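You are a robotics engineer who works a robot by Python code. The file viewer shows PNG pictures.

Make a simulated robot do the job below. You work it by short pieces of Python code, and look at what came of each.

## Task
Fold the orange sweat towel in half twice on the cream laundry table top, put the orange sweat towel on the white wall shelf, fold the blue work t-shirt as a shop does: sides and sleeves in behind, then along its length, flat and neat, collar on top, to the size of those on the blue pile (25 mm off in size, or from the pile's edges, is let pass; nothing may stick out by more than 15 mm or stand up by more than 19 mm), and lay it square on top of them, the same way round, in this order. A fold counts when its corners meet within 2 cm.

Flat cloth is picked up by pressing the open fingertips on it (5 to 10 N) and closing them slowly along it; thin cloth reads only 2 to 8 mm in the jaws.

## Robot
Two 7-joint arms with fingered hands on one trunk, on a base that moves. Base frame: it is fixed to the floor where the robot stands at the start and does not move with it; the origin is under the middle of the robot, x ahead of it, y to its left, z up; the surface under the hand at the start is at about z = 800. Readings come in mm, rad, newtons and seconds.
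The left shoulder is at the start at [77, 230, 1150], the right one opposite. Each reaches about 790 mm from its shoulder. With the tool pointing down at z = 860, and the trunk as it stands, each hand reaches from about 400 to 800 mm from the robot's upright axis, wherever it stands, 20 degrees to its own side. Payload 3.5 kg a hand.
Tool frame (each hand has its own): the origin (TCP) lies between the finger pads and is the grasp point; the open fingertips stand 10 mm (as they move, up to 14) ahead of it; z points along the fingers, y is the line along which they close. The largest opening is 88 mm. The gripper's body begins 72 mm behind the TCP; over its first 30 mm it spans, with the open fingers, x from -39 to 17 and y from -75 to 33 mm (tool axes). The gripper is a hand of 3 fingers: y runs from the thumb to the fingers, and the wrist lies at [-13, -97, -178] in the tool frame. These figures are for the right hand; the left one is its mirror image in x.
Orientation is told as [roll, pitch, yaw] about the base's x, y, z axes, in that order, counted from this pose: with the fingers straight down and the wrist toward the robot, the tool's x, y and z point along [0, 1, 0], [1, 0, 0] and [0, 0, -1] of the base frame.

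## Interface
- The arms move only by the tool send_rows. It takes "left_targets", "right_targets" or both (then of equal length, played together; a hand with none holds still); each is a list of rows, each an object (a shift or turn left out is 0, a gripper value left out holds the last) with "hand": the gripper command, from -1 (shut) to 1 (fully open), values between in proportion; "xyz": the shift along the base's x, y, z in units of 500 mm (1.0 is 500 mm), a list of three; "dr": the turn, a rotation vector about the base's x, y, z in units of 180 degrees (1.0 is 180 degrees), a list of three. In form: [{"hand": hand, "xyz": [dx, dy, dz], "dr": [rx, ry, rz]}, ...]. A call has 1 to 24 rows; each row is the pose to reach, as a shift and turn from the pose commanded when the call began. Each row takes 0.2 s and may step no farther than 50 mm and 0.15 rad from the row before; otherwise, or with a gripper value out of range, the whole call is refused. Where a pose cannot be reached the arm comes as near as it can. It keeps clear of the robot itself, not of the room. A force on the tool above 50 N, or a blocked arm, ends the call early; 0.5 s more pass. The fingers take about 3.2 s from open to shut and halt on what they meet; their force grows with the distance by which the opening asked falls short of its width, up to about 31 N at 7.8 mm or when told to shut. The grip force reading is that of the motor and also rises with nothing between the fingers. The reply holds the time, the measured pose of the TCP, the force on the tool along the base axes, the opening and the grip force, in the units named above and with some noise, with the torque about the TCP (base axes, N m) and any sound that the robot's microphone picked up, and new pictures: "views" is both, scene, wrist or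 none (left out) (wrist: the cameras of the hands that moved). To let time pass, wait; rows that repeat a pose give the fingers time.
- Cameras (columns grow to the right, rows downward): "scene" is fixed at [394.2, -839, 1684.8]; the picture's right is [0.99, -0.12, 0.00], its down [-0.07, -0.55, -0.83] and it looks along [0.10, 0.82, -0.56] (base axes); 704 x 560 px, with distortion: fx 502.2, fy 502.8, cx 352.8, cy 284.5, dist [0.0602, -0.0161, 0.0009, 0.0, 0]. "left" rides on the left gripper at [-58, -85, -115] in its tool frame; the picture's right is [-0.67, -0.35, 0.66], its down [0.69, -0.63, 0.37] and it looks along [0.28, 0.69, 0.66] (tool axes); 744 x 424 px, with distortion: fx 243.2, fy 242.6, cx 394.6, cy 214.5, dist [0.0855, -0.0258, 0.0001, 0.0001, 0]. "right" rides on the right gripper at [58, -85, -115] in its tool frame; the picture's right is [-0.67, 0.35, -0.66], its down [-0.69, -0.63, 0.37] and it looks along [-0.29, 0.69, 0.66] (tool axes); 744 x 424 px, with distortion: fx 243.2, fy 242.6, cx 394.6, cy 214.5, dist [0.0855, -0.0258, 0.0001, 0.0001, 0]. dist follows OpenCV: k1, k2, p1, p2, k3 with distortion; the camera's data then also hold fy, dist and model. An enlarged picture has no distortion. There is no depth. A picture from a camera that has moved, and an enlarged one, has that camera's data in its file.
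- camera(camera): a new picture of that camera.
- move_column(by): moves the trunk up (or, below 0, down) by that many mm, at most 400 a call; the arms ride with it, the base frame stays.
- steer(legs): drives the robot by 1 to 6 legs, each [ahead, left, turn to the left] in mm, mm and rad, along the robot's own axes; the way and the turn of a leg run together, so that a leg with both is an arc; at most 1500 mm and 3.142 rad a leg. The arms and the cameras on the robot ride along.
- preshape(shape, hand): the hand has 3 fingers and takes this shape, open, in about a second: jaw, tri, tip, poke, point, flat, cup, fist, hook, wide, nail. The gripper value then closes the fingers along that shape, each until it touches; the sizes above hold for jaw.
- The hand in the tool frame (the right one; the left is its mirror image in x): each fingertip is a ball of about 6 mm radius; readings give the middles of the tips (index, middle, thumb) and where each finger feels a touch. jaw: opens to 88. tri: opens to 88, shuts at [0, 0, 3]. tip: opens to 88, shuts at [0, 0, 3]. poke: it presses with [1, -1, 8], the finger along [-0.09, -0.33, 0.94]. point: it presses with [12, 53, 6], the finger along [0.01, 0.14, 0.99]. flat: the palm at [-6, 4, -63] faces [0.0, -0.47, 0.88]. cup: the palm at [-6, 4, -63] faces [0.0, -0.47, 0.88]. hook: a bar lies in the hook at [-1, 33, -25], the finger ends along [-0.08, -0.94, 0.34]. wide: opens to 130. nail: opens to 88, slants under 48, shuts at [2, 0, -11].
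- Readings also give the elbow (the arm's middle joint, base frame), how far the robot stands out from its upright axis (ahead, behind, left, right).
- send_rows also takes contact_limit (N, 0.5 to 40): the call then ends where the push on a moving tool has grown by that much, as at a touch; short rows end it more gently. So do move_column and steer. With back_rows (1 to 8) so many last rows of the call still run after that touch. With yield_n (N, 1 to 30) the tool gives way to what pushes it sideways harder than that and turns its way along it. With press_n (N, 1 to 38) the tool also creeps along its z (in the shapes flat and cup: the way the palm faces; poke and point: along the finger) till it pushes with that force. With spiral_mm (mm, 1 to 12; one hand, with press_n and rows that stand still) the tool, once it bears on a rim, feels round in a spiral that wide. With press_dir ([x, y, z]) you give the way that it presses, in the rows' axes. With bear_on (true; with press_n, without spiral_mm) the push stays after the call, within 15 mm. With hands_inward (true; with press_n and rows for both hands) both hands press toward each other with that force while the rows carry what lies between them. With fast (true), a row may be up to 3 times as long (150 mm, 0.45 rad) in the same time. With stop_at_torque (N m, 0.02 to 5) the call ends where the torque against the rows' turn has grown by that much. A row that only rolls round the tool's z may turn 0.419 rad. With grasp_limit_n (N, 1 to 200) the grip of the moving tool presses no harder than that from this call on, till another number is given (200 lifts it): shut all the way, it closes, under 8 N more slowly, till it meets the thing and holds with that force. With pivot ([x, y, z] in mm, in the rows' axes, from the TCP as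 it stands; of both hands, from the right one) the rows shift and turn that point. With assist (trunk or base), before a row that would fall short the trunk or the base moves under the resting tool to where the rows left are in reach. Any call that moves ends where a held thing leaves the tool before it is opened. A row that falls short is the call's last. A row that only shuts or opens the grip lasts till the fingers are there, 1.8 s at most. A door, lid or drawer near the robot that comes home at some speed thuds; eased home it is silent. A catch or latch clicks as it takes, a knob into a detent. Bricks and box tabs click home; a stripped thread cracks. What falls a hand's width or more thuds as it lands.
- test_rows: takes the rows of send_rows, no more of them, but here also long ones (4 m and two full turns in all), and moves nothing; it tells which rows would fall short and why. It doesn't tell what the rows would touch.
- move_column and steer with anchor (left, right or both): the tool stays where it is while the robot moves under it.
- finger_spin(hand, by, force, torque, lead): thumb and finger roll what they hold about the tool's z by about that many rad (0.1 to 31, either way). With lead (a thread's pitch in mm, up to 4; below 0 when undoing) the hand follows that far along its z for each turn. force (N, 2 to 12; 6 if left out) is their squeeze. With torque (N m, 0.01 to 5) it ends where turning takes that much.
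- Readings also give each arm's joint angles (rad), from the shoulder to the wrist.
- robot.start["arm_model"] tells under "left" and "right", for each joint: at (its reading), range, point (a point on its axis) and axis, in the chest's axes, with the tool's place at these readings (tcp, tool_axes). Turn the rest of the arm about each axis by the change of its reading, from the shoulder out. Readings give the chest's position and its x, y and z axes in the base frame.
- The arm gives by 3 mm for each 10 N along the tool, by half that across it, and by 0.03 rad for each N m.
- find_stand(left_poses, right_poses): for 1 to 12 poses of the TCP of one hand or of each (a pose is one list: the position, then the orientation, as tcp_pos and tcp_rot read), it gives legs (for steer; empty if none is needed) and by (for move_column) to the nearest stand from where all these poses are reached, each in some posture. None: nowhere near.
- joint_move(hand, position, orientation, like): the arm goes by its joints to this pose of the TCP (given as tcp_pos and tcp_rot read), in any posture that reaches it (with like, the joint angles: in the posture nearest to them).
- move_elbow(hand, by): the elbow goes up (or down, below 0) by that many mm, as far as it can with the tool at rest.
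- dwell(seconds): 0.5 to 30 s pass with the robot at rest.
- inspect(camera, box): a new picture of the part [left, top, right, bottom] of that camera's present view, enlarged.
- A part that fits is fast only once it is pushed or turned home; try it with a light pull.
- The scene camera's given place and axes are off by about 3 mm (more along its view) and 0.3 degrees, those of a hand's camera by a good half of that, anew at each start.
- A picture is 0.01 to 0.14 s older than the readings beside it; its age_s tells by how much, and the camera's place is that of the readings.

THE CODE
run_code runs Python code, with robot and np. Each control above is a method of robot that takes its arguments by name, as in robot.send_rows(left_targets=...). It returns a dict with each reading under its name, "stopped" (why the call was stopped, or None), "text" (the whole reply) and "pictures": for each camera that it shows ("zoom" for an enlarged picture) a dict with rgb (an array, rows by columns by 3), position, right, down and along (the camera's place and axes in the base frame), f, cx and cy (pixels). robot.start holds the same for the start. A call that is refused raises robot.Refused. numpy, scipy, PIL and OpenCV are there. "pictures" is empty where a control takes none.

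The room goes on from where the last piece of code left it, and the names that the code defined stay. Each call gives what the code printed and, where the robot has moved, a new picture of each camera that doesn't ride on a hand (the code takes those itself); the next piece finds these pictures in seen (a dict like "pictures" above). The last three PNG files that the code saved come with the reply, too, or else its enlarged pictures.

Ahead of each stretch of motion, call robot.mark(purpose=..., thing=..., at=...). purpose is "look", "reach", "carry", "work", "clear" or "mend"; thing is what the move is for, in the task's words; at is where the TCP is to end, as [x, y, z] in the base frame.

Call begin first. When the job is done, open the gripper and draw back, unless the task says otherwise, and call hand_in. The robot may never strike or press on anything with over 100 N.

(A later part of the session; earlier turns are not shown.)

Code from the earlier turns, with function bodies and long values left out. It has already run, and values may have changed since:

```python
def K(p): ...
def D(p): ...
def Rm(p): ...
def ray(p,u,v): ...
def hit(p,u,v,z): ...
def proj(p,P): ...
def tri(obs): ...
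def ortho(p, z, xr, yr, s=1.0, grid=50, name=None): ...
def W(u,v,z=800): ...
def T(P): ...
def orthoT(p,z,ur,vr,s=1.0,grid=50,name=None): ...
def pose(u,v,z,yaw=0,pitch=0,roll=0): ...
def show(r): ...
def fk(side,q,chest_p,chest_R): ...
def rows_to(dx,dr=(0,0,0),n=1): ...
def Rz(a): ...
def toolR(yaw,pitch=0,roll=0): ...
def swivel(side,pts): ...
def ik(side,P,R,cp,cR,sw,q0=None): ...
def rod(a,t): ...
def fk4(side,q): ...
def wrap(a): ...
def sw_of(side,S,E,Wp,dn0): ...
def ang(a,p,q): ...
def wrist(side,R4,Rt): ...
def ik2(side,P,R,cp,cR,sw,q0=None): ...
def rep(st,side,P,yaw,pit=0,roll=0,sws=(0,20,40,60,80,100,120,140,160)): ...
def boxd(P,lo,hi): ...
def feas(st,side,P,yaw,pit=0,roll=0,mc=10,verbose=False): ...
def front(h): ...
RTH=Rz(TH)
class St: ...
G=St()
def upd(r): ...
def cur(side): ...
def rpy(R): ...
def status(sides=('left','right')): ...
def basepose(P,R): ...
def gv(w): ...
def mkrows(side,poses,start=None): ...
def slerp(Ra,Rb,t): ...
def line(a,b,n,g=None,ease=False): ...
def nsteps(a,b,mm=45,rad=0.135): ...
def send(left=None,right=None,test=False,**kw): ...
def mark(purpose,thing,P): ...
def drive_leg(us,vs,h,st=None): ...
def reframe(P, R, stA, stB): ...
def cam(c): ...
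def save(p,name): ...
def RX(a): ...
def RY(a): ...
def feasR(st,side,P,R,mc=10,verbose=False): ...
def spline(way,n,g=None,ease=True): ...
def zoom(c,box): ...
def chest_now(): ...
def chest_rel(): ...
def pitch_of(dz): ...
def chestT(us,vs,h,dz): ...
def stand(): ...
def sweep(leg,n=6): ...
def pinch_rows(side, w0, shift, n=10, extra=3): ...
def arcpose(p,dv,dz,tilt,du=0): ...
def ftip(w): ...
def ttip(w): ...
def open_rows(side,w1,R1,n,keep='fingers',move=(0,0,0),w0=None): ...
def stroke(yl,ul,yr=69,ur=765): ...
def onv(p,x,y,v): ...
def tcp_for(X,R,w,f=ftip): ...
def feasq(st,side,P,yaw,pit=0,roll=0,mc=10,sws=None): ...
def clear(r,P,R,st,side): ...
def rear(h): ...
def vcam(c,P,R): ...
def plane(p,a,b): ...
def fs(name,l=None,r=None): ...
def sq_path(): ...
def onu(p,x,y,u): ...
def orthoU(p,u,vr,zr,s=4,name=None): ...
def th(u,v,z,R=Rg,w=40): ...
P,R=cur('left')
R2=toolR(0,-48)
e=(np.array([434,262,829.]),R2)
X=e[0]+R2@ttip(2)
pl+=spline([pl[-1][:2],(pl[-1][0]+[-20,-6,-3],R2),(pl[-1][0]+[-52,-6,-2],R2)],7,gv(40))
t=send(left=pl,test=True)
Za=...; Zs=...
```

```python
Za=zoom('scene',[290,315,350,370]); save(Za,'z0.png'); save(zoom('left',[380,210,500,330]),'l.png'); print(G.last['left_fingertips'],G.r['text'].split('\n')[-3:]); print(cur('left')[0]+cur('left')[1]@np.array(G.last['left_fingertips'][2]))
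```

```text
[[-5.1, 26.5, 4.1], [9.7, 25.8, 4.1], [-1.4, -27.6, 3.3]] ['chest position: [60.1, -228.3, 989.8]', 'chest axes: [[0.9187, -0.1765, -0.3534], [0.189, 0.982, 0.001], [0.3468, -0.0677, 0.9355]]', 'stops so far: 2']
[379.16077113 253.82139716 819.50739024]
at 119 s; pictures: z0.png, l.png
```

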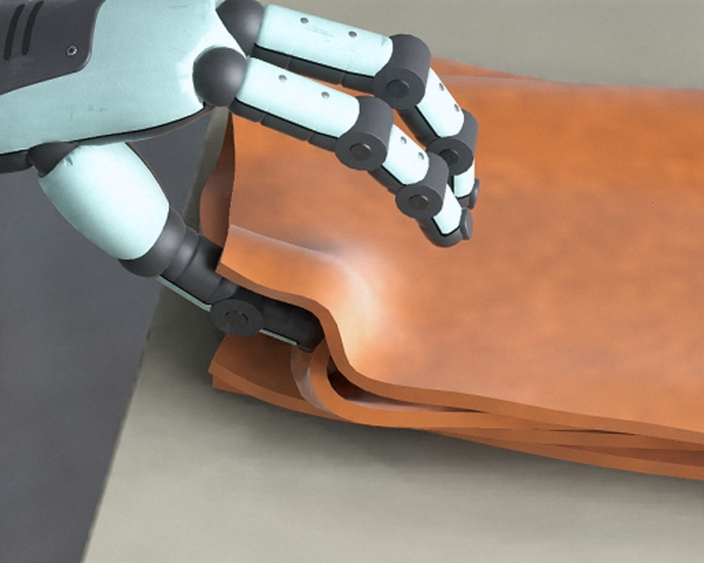

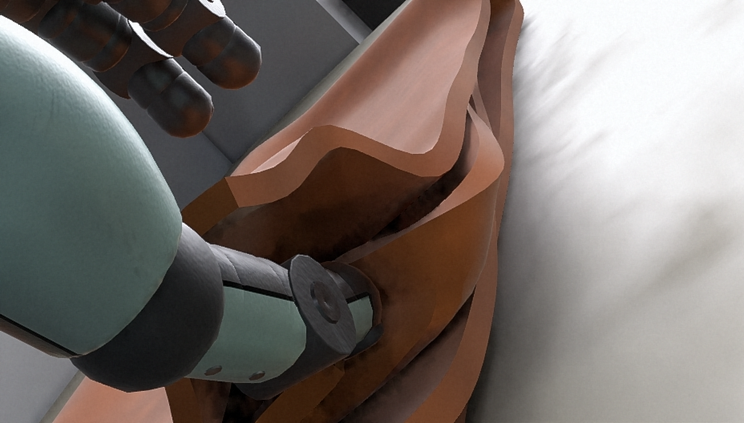

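```python
P,R=cur('left')
pl=spline([(P,R),(P+[-1,-1,9],R),(P+[-22,-14,12],R),(P+[-58,-22,8],R)],10)
t=send(left=pl,test=True)
if 'every row' in t['text']:
    mark('mend','orange sweat towel',pl[-1][0])
    send(left=pl); status(['left'])
    Za=zoom('scene',[285,315,345,370]); save(Za,'z0.png'); Zs=zoom('scene',[290,290,420,380]); save(Zs,'z1.png'); Zl=zoom('left',[340,110,600,370]); save(Zl,'l.png')
```

```text
every row is in reach
t 122.4 stopped None stand [  32.8 -212.6    2.4 -117. ]
  left [336.9 235.1 848.7] rpy [  0.2 -47.9  -0.4] F [1.9 0.4 1.6] w 39.9 gf 0.0 el [-136.  175.  936.] q [-0.95  0.58  0.85  2.51  2.86 -0.2  -1.59]
at 122 s; pictures: scene, z0.png, z1.png, l.png
```

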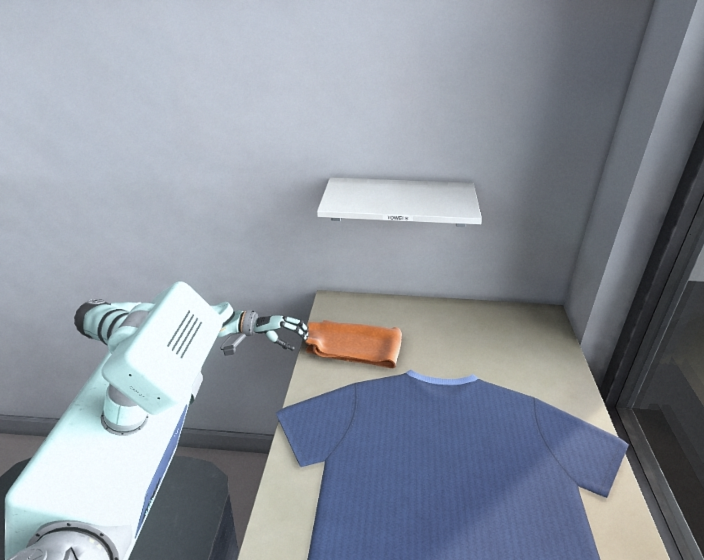

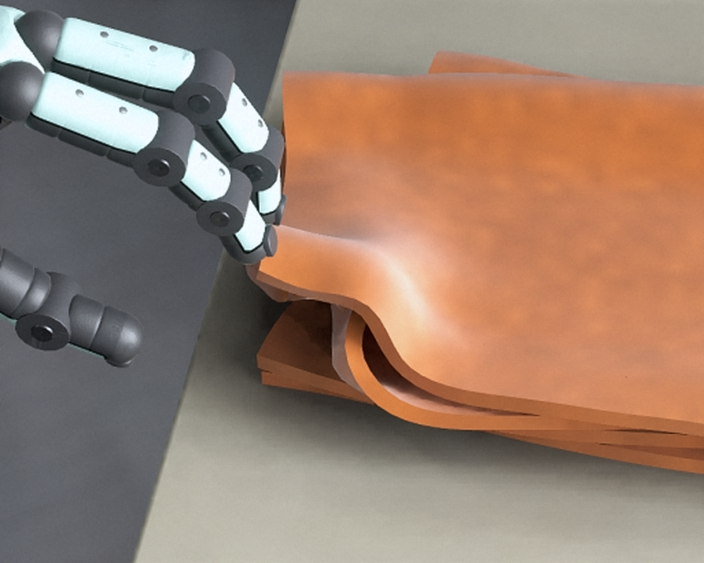

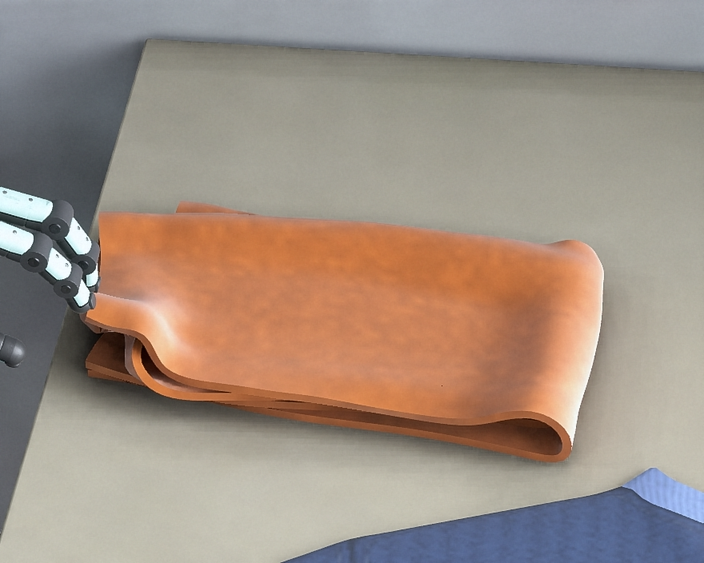

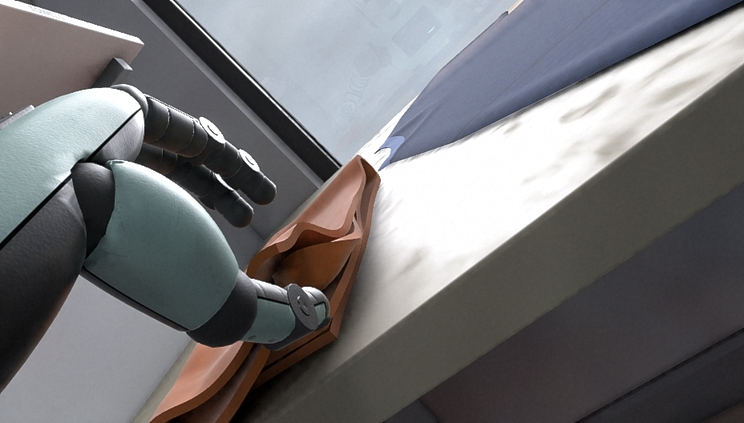

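```python
Zl=zoom('left',[410,220,500,320]); save(Zl,'l.png')
orthoT(Zs,815,(290,640),(180,420),2.8,name='o1.png')
print('c1',T(hit(Za,263,384,800)),'closed bottom',T(hit(Za,437,52,818)),'closed top',T(hit(Za,284,73,820)))
print(T(Zl['position']))
```

```text
c1 [348.39757262 252.43195158 800.        ] closed bottom [375.90763517 370.98574995 818.        ] closed top [336.55536507 355.03983487 820.        ]
[193.63978696 177.91954054 862.7       ]
at 122 s; pictures: l.png, o1.png
```

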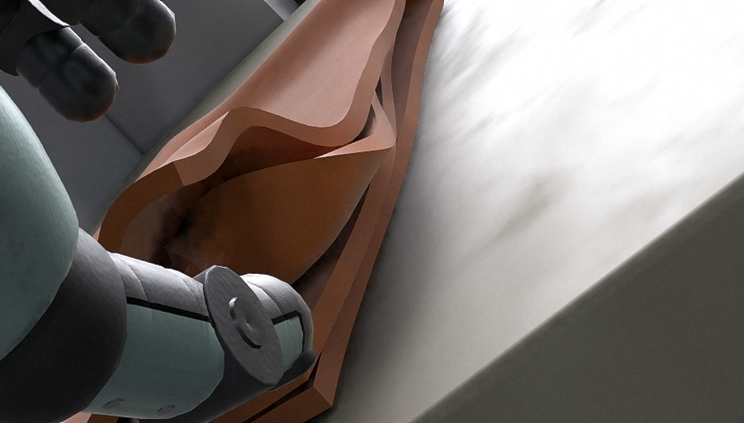

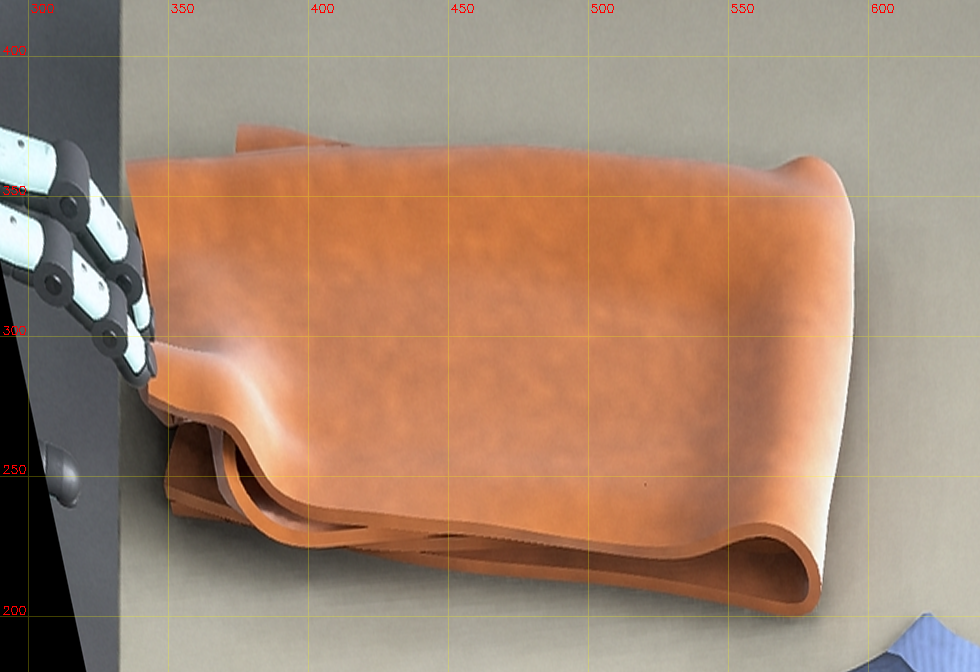

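```python
X,e=tri([(Za,257,275),(Zl,178,175)]); c4=T(X); print(c4,e)
X,e=tri([(Za,263,384),(Zl,332,404)]); print('c1',T(X),e)
print('thumb',cur('left')[0]+cur('left')[1]@ttip(40), proj(Za,RTH@(cur('left')[0]+cur('left')[1]@ttip(40))))
Rg=toolR(-14,-42)
pl=spline([cur('left'),th(c4[0]-14,c4[1]+12,823,Rg),th(c4[0]+7,c4[1]+12,823,Rg)],6)
pl+=spline([pl[-1][:2],th(c4[0]+8,c4[1]+12,c4[2],Rg),th(c4[0]+16,c4[1]+17,c4[2]+20,Rg),th(c4[0]+36,c4[1]+26,c4[2]+36,Rg)],9)
send(left=pl,test=True);
```

```text
[351.43168187 240.79733595 845.67307665] [0.6, 0.6]
c1 [349.30343137 248.19161463 803.20221771] [0.5, 0.5]
thumb [320.79678238 235.24304258 827.84539345] [[136.46886366 338.54158635]]
every row is in reach
at 122 s; pictures: scene
```

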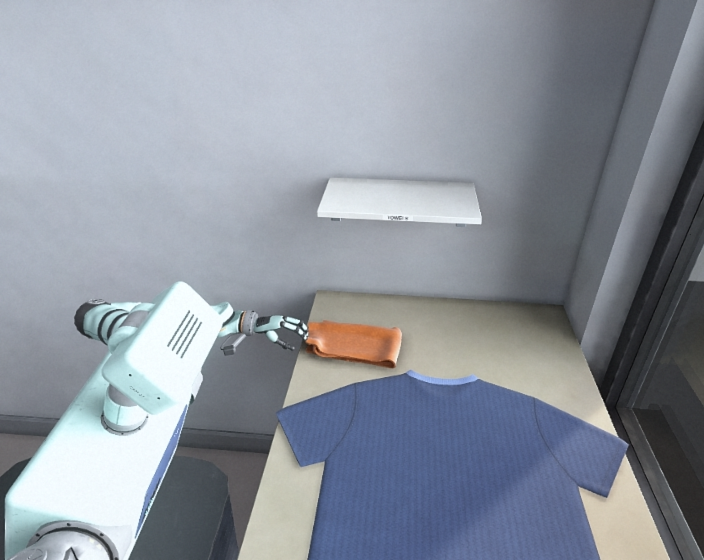

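```python
pl=spline([cur('left'),th(338,249,825,Rg),th(360,251,825,Rg)],6)
pl+=spline([pl[-1][:2],th(362,251,842,Rg),th(372,256,862,Rg),th(394,266,880,Rg)],9)
t=send(left=pl,test=True)
if 'every row' in t['text']:
    mark('mend','orange sweat towel',pl[-1][0])
    send(left=pl); status(['left'])
    Za=zoom('scene',[290,305,360,370]); save(Za,'z0.png'); Zl=zoom('left',[340,140,600,400]); save(Zl,'l.png')
```

```text
every row is in reach
t 125.9 stopped None stand [  32.8 -212.6    2.4 -117. ]
  left [411.7 259.8 899.2] rpy [ -0.2 -42.2 -13.6] F [-0.6  0.4 -0.2] w 39.9 gf 0.0 el [-56. 270. 954.] q [-0.82  0.97  1.1   2.26  2.49 -0.45 -0.8 ]
at 126 s; pictures: scene, z0.png, l.png
```

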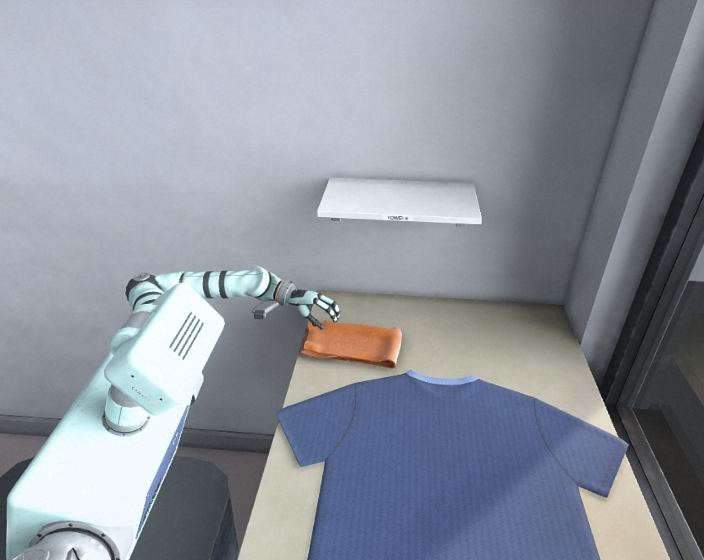

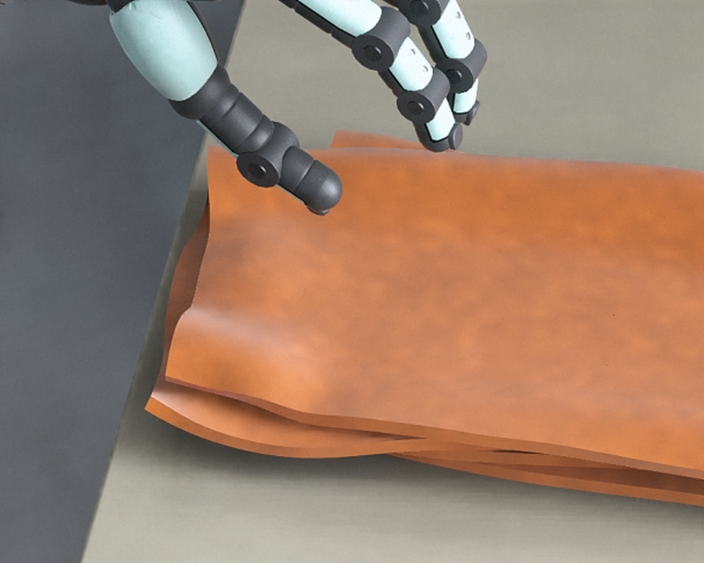

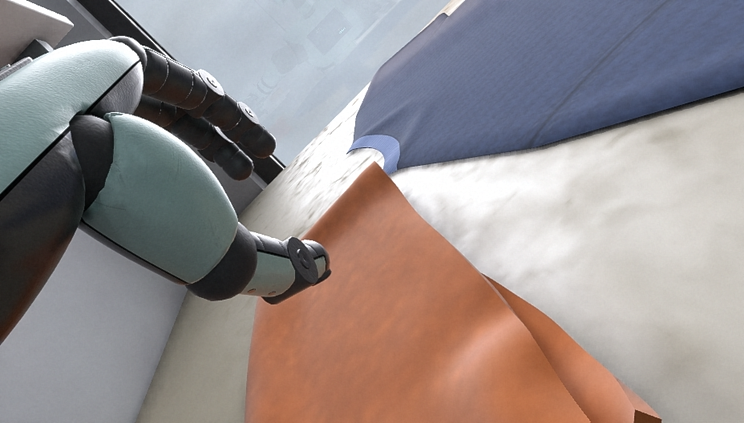

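```python
Rp=toolR(-9,-1.5); a=(np.array([462,297,829.]),Rp)
pl=spline([cur('left'),((445,285,880),slerp(cur('left')[1],Rp,.6)),a],9,gv(64))
t=send(left=pl,test=True)
mark('mend','orange sweat towel',(429,307,827))
send(left=pl); 
send(left=[cur('left')]*5,press_n=5); status(['left'])
P,R=cur('left'); b=(P+[-33,10,0],Rz(np.radians(7))@R)
send(left=line((P,R),b,5,ease=True),press_n=5); status(['left'])
Zs=zoom('scene',[280,290,410,380]); save(Zs,'z1.png'); orthoT(Zs,815,(260,620),(180,420),2.8,name='o1.png'); L8=cam('left'); orthoT(L8,817,(260,620),(180,420),2.8,name='o2.png');
```

```text
every row is in reach
t 130.0 stopped None stand [  32.8 -212.6    2.4 -117. ]
  left [461.9 297.  824.5] rpy [ 0.1 -1.5 -9.1] F [1.4 2.2 2.9] w 65.4 gf 0.0 el [  76.  325. 1037.] q [-0.91  1.53  1.13  1.95  1.98 -0.88  0.15]
t 131.5 stopped None stand [  32.8 -212.6    2.4 -117. ]
  left [430.1 306.6 822.9] rpy [ 0.1 -1.7 -2.1] F [ 2.2 -1.3  4.7] w 62.1 gf 0.0 el [  40.  318. 1032.] q [-0.96  1.41  1.18  2.05  1.87 -0.9   0.3 ]
at 132 s; pictures: scene, z1.png, o1.png, o2.png
```

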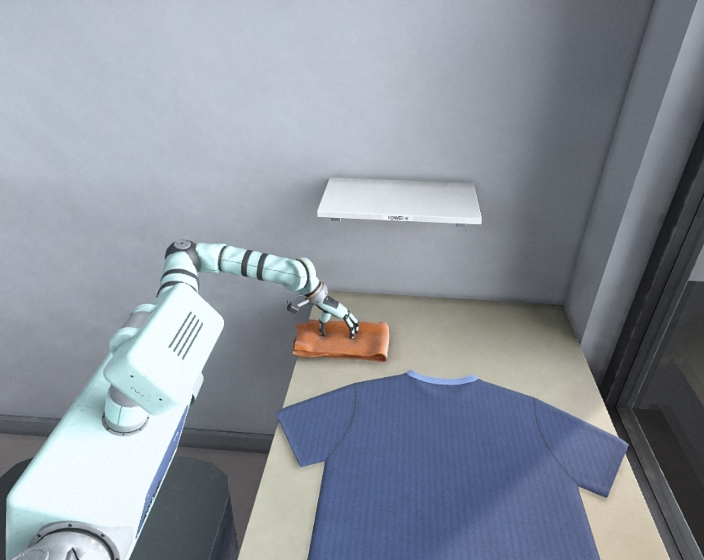

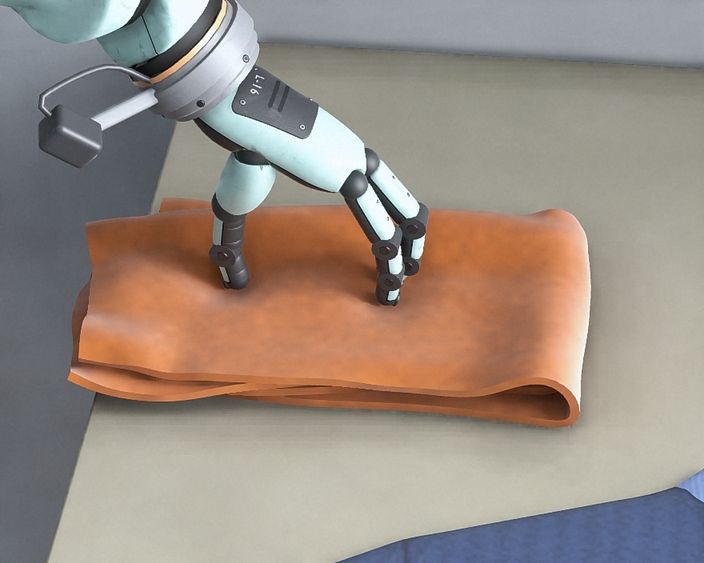

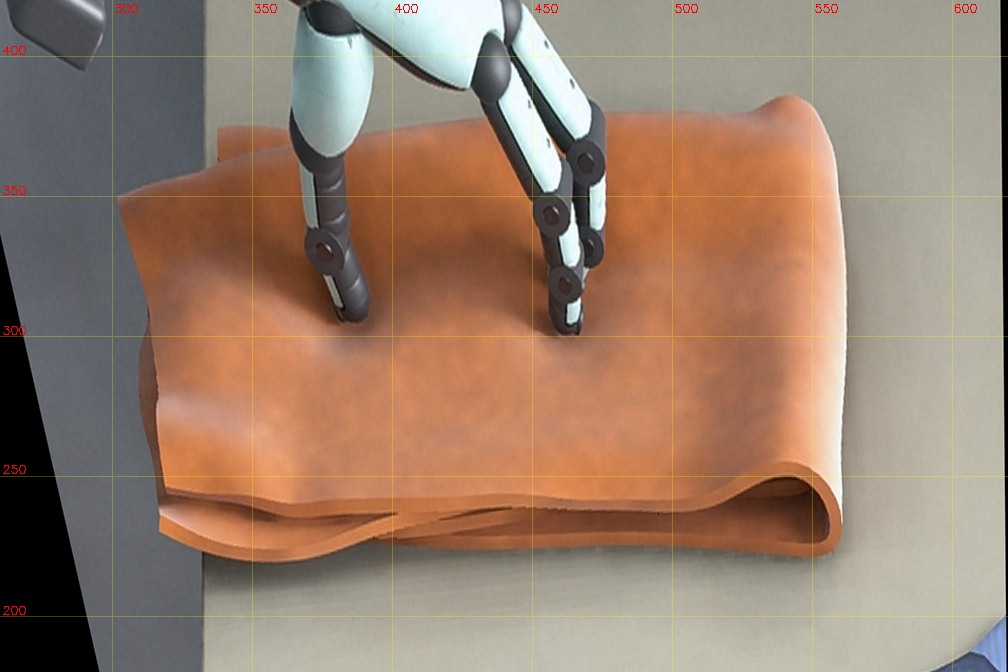

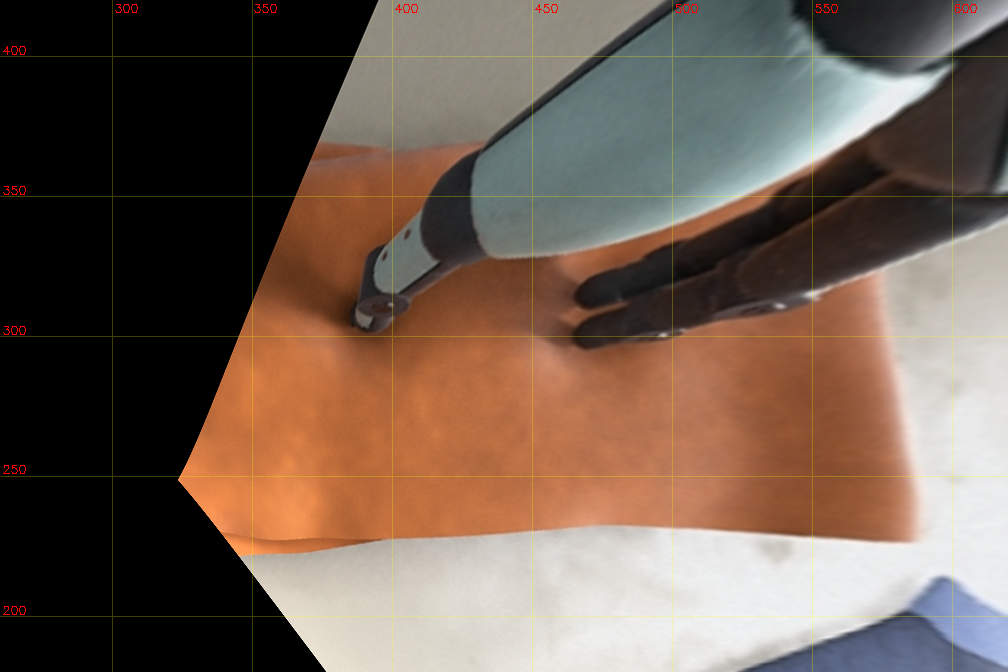

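```python
Rg=toolR(-6,-52); w=64
P,R=cur('left')
pl=spline([(P,R),(P+[-8,0,30],R),th(310,308,850,toolR(-5,-28),w),th(280,308,812,toolR(-6,-45),w),th(288,308,778,Rg,w)],13)
t=send(left=pl+[th(322,308,782,Rg,w),th(322,308,812,Rg,w)],test=True)
if 'every row' in t['text']:
    mark('mend','orange sweat towel',pl[-1][0])
    send(left=pl); status(['left'])
    Za=zoom('scene',[265,305,345,375]); save(Za,'z0.png'); Zl=zoom('left',[320,100,600,380]); save(Zl,'l.png'); print(T(Zl['position']))
    orthoU(Zl,318,(200,400),(770,850),5,name='o1.png')
```

```text
every row is in reach
t 134.6 stopped None stand [  32.8 -212.6    2.4 -117. ]
  left [308.9 305.8 808.2] rpy [  0.4 -51.7  -6.4] F [0.6 0.2 0.6] w 65.7 gf 0.2 el [-53. 120. 758.] q [-0.34  0.24  1.18  2.12  2.43 -1.19 -0.79]
[159.99275004 263.64781421 812.6       ]
at 135 s; pictures: scene, z0.png, l.png, o1.png
```

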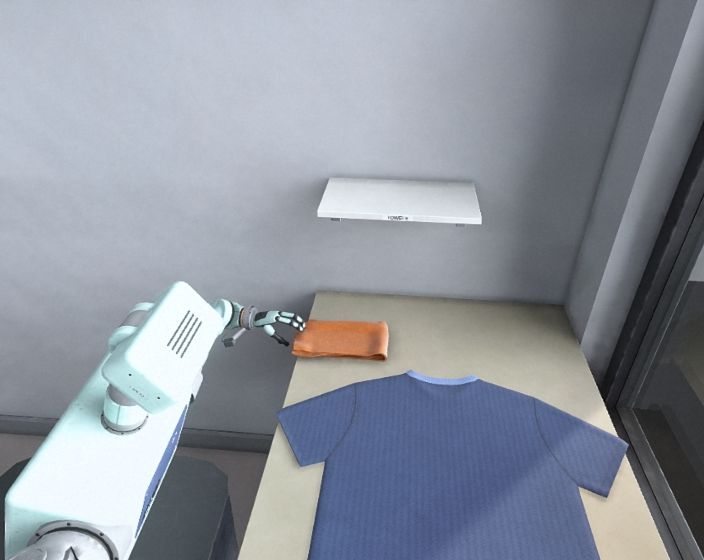

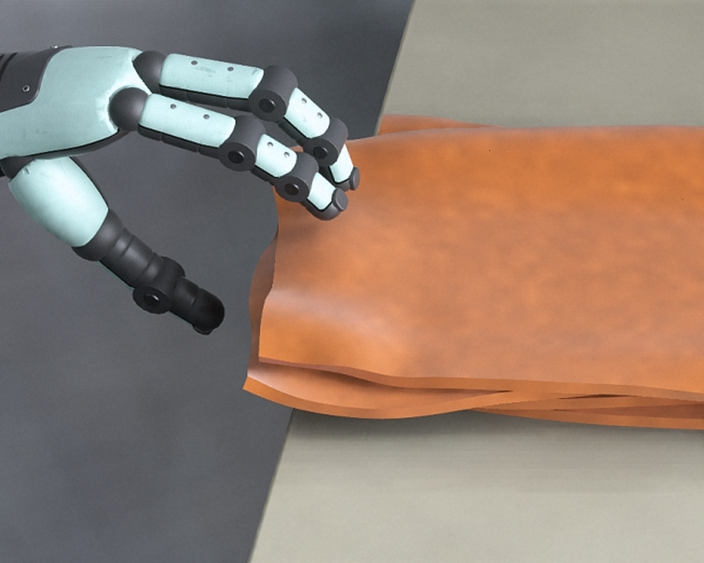

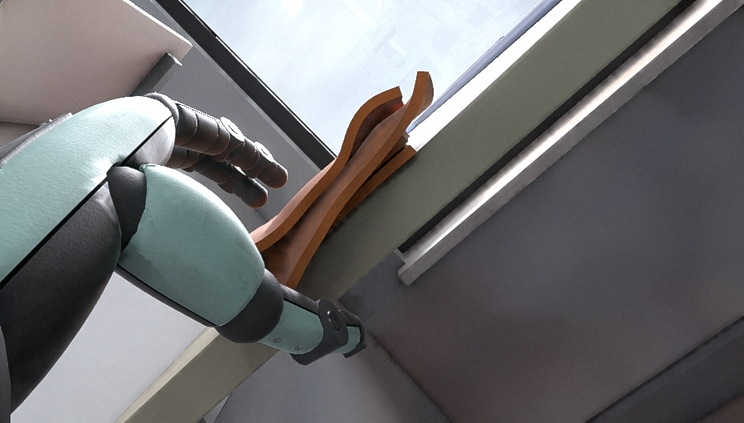

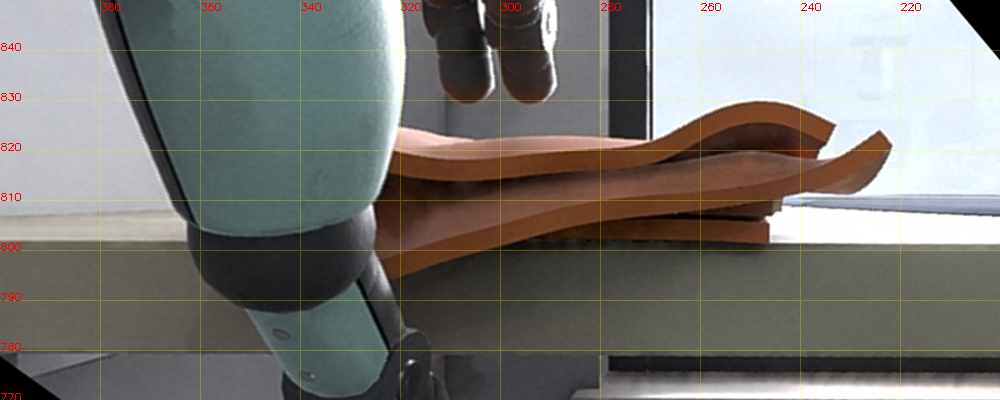

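```python
w=65
pl=spline([cur('left'),th(312,308,779,Rg,w),th(323,308,787,Rg,w),th(324,308,816,Rg,w)],8)
for i in range(1,13):
    wi=w*(1-i/12); pl.append((*th(324,308,816,Rg,max(wi,5)),gv(wi)))
pl+=[pl[-1]]*2
t=send(left=pl,test=True)
if 'every row' in t['text']:
    mark('mend','orange sweat towel',pl[-1][0])
    send(left=pl); status(['left'])
    Za=zoom('scene',[265,305,345,375]); save(Za,'z0.png'); Zl=zoom('left',[320,100,600,380]); save(Zl,'l.png')
```

```text
every row is in reach
t 139.3 stopped None stand [  32.8 -212.6    2.4 -117. ]
  left [328.3 307.4 824.9] rpy [ -0.2 -52.   -6. ] F [1.3 0.8 2.5] w 5.1 gf 30.4 el [-47. 138. 760.] q [-0.32  0.3   1.17  2.14  2.38 -1.13 -0.73]
at 139 s; pictures: scene, z0.png, l.png
```

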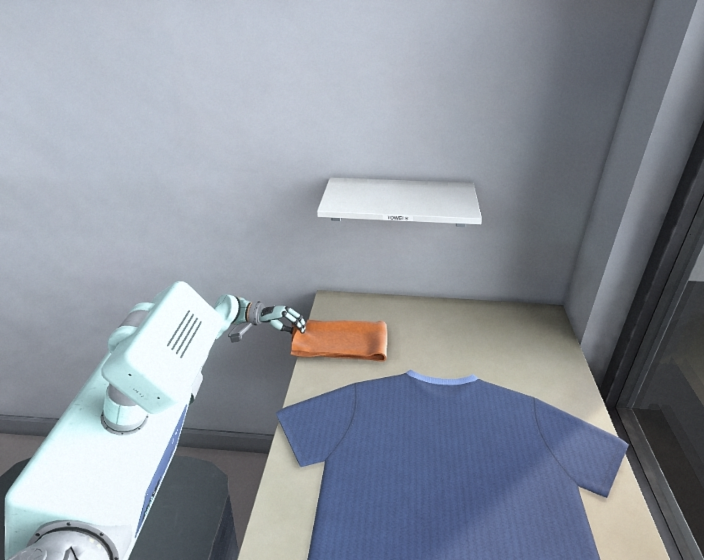

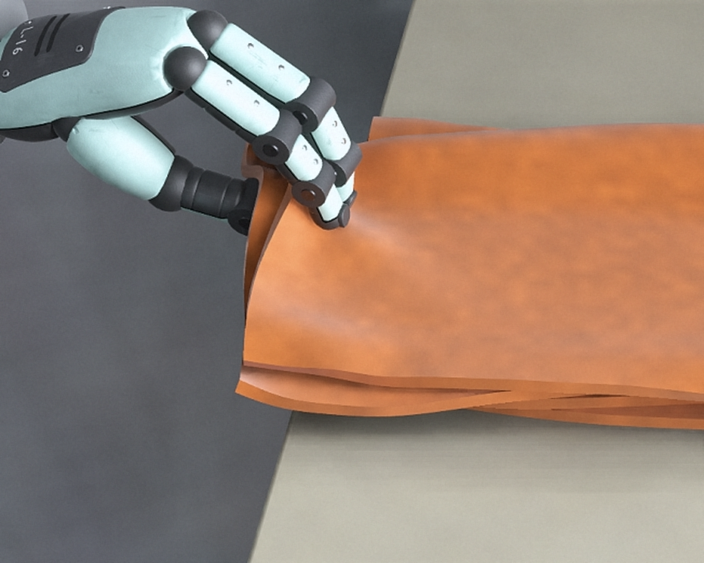

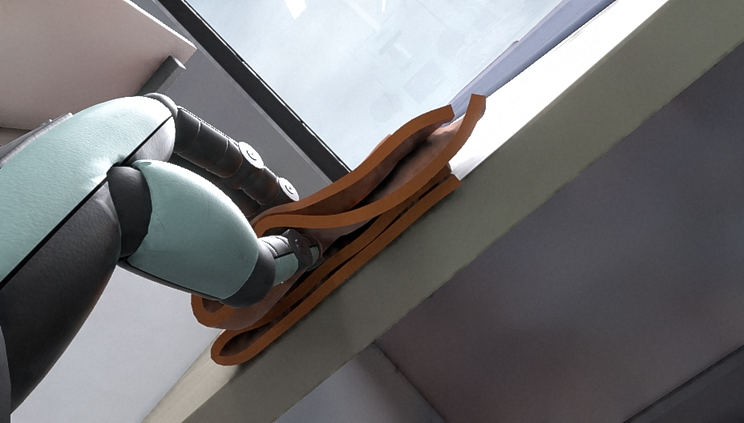

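```python
P,R=cur('left'); top=(np.array([560,305,1022.]),toolR(4,-38))
up=spline([(P,R),((362,307,905),toolR(-4,-48)),((450,306,985),toolR(1,-42)),top],11)
end=(np.array([356,322,846.]),toolR(-10,-50))
dn=spline([top,((455,314,940),toolR(-3,-44)),end],12)
for p in up[::2]+dn[::3]: print(np.round(p[0]),feasR(stand(),'left',p[0],p[1]))
t=send(left=up+dn,test=True)
if 'every row' in t['text']:
    mark('mend','orange sweat towel',end[0])
    send(left=up+dn); status(['left'])
    Zs=zoom('scene',[280,290,410,380]); save(Zs,'z1.png'); Zl=zoom('left',[320,100,600,380]); save(Zl,'l.png'); orthoT(Zs,815,(260,620),(180,420),2.8,name='o1.png')
```

```text
[335. 307. 848.] [0, 15, 30, 45, 60, 75, 105]
[358. 307. 899.] [0, 15, 30, 45, 60, 75]
[399. 307. 949.] [0, 15, 30, 45, 60, 75, 90]
[454. 306. 987.] [0, 15, 30, 45, 60, 75, 90]
[ 510.  305. 1010.] [15, 30, 45, 60, 75, 90]
[ 560.  305. 1022.] []
[ 546.  306. 1012.] [15, 30, 45, 60, 75, 90]
[493. 311. 971.] [0, 15, 30, 45, 60, 75, 90]
[434. 316. 922.] [0, 15, 30, 45, 60, 75, 90]
[382. 320. 873.] [0, 15, 30, 45, 60, 75, 105]
every row is in reach
t 144.4 stopped None stand [  32.8 -212.6    2.4 -117. ]
  left [355.6 322.4 845.6] rpy [ -0.2 -49.9  -9.6] F [ 1.3 -0.1  0.7] w 4.2 gf 30.9 el [-45. 192. 792.] q [-0.37  0.51  1.12  2.07  2.41 -1.04 -0.72]
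at 144 s; pictures: scene, z1.png, l.png, o1.png
```

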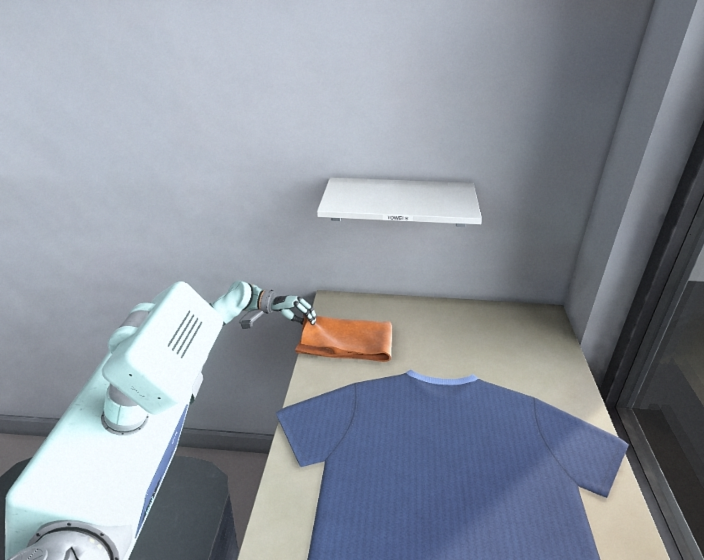

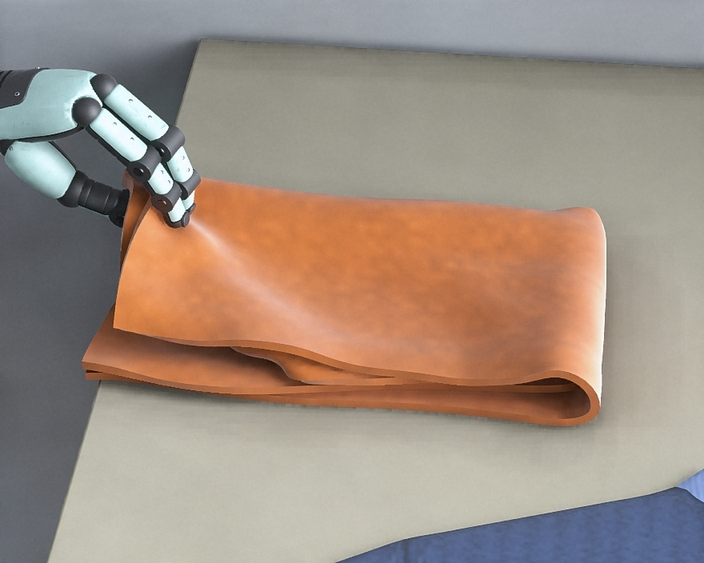

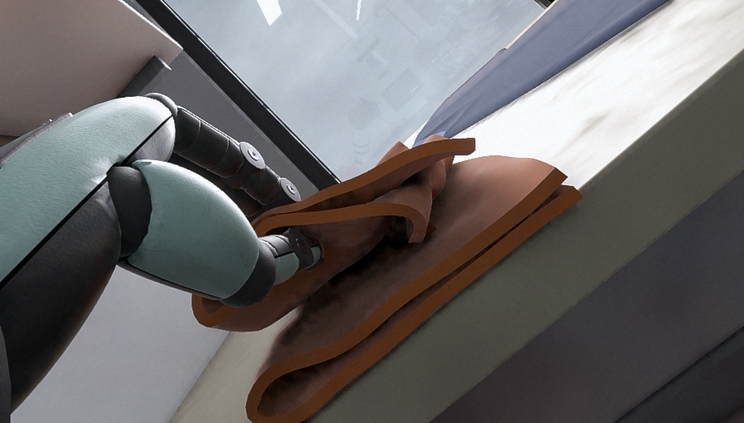

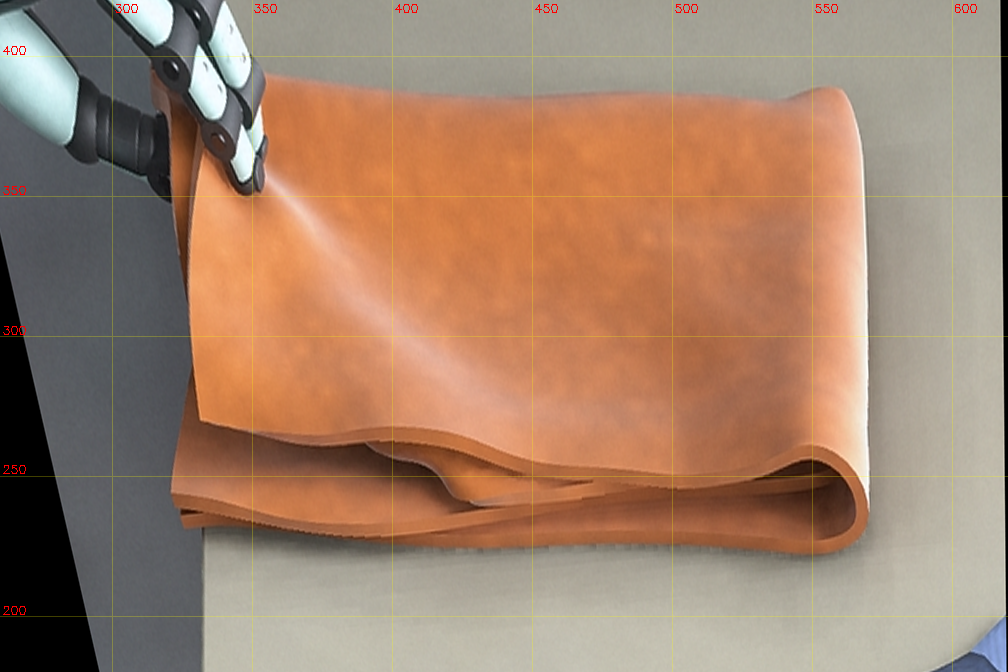

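```python
P,R=cur('left'); tg=(np.array([378,296,902.]),RX(14)@toolR(-6,-50))
pl=spline([(P,R),((368,318,885),slerp(R,tg[1],.4)),tg],7)
t=send(left=pl,test=True)
if 'every row' in t['text']:
    send(left=pl); status(['left'])
    Zs=zoom('scene',[280,290,410,380]); save(Zs,'z1.png'); Zl=zoom('left',[320,120,640,424]); save(Zl,'l.png')
```

```text
every row is in reach
t 146.3 stopped None stand [  32.8 -212.6    2.4 -117. ]
  left [377.6 296.2 902.3] rpy [ 20.3 -46.9 -21.2] F [1.3 0.5 0.8] w 3.9 gf 31.3 el [-51. 211. 817.] q [-0.42  0.6   1.18  2.3   2.09 -0.83 -0.59]
at 146 s; pictures: scene, z1.png, l.png
```

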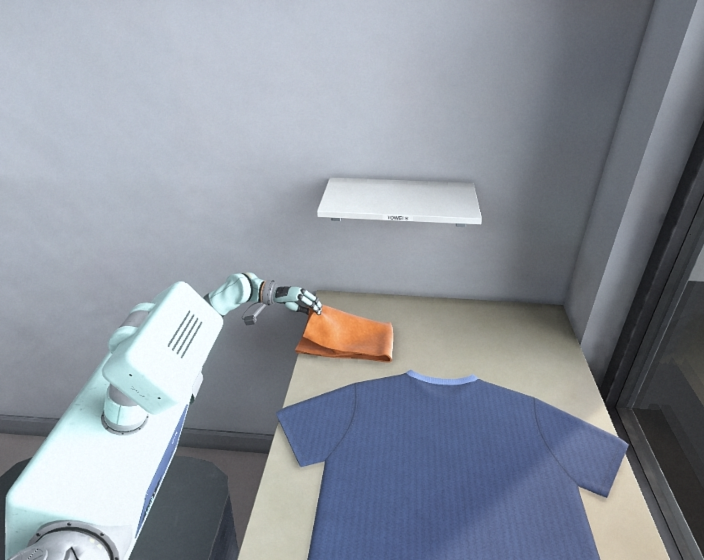

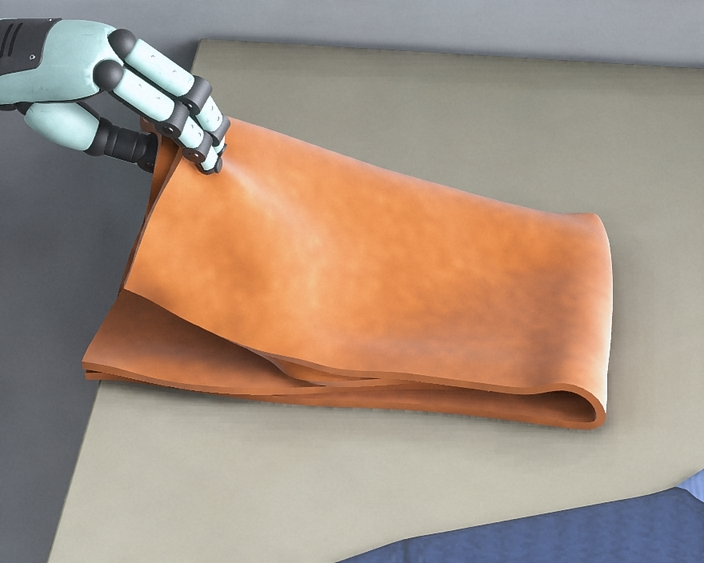

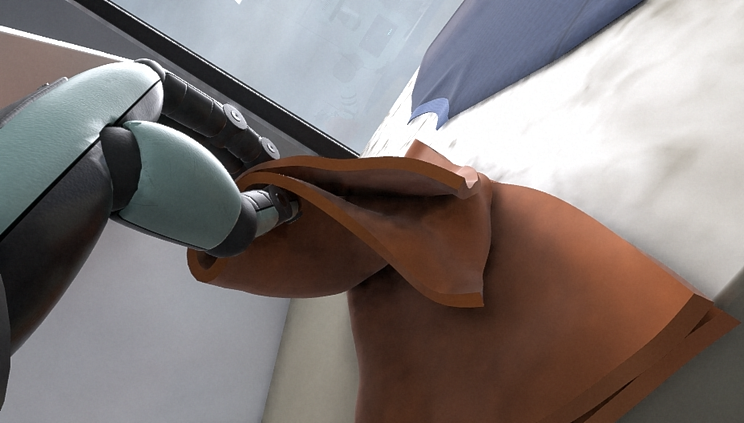

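```python
P,R=cur('left'); o=T(Zl['position'])
for nm,(x,y) in dict(c3=(483,300),c4=(465,185),c2=(697,294)).items():
    d=RTH.T@ray(Zl,x,y); print(nm)
    for s_ in range(120,200,12):
        X=o+d*s_; print('  ',np.round(X),round(np.linalg.norm(X-P)),np.round(proj(Zs,RTH@X)[0]))
```

```text
c3
   [331. 274. 840.] 81 [111. 282.]
   [341. 276. 834.] 80 [133. 290.]
   [351. 278. 828.] 80 [155. 298.]
   [362. 280. 823.] 83 [177. 306.]
   [372. 282. 817.] 87 [199. 314.]
   [382. 284. 811.] 93 [220. 322.]
   [392. 286. 805.] 99 [242. 330.]
c4
   [341. 250. 857.] 74 [120. 288.]
   [352. 250. 853.] 73 [144. 297.]
   [363. 249. 849.] 73 [167. 306.]
   [375. 249. 844.] 75 [191. 315.]
   [386. 249. 840.] 79 [215. 324.]
   [397. 249. 836.] 84 [238. 333.]
   [408. 248. 831.] 91 [262. 342.]
c2
   [316. 245. 818.] 116 [ 72. 353.]
   [325. 245. 810.] 118 [ 91. 368.]
   [334. 244. 802.] 121 [110. 384.]
   [343. 243. 794.] 126 [128. 399.]
   [351. 242. 786.] 131 [147. 413.]
   [360. 242. 777.] 137 [165. 428.]
   [369. 241. 769.] 144 [183. 443.]
at 146 s; pictures: none, as the robot has not moved
```

```python
P,R=cur('left'); Rr_=RX(14)@toolR(-10,-50); Re=toolR(-10,-50)
pl=spline([(P,R),((380,275,912),Rr_),((376,248,908),Rr_),((368,248,890),Rr_),((358,280,872),slerp(Rr_,Re,.4)),((350,312,845),slerp(Rr_,Re,.8)),((348,322,834),Re)],16)
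t=send(left=pl,test=True)
if 'every row' in t['text']:
    mark('mend','orange sweat towel',pl[-1][0])
    send(left=pl); status(['left'])
    Zs=zoom('scene',[280,290,410,380]); save(Zs,'z1.png'); Zl=zoom('left',[320,100,600,380]); save(Zl,'l.png'); orthoT(Zs,815,(260,620),(180,420),2.8,name='o1.png')
```

```text
every row is in reach
t 150.0 stopped None stand [  32.8 -212.6    2.4 -117. ]
  left [348.8 321.6 833.7] rpy [  0.7 -49.8 -10.8] F [ 1.2 -0.7  2.5] w 3.9 gf 30.6 el [-48. 185. 789.] q [-0.37  0.48  1.11  2.06  2.44 -1.07 -0.78]
at 150 s; pictures: scene, z1.png, l.png, o1.png
```

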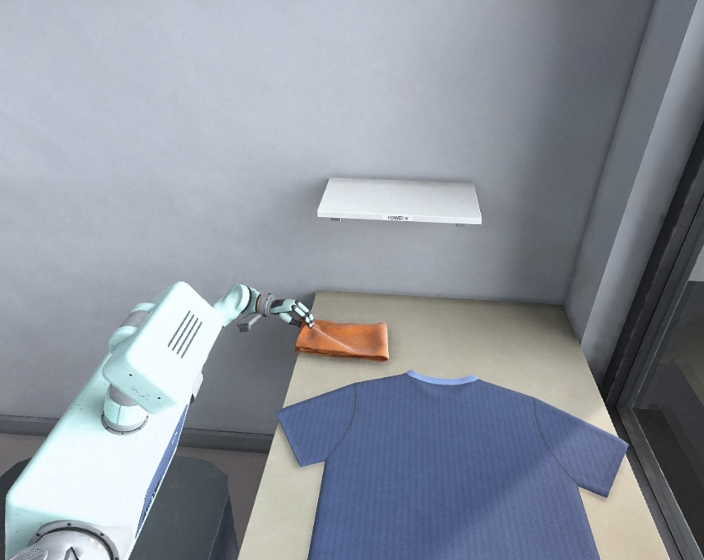

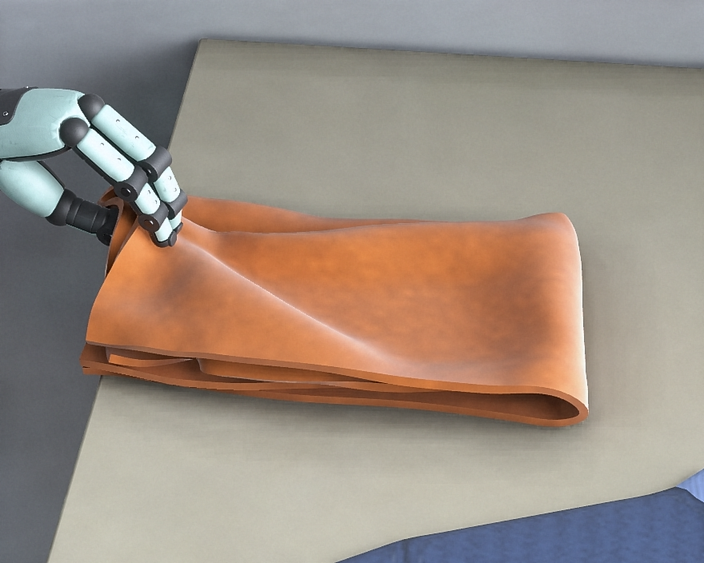

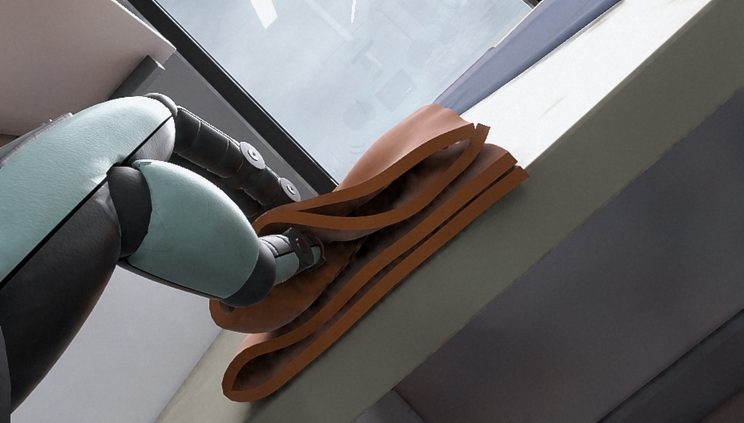

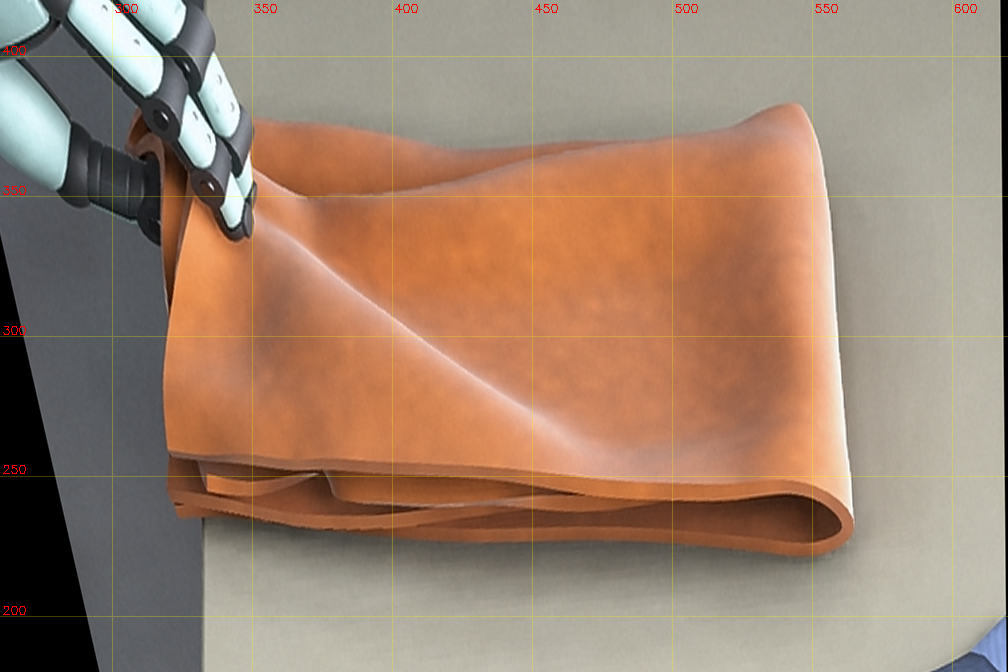

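```python
Za=zoom('scene',[283,310,333,362]); save(Za,'z0.png')
Zl1=zoom('left',[440,150,560,270]); Zl2=zoom('left',[330,240,470,380])
orthoU(Zl,328,(200,400),(780,860),5,name='o1.png'); print(T(Zl['position']))
for nm,(x,y) in dict(toploop=(211,315),botloop=(224,392)).items():
    print(nm,[np.round(onv(Zl,x,y,v)) for v in(355,365,375)])
print([np.round(onv(Zs,100,197,v)) for v in(355,365,375)])
```

```text
[197.27196033 290.21471994 842.6       ]
toploop [array([323., 355., 837.]), array([343., 365., 837.]), array([362., 375., 836.])]
botloop [array([299., 355., 821.]), array([315., 365., 817.]), array([331., 375., 814.])]
[array([309., 355., 828.]), array([307., 365., 820.]), array([304., 375., 812.])]
at 150 s; pictures: z0.png, o1.png
```

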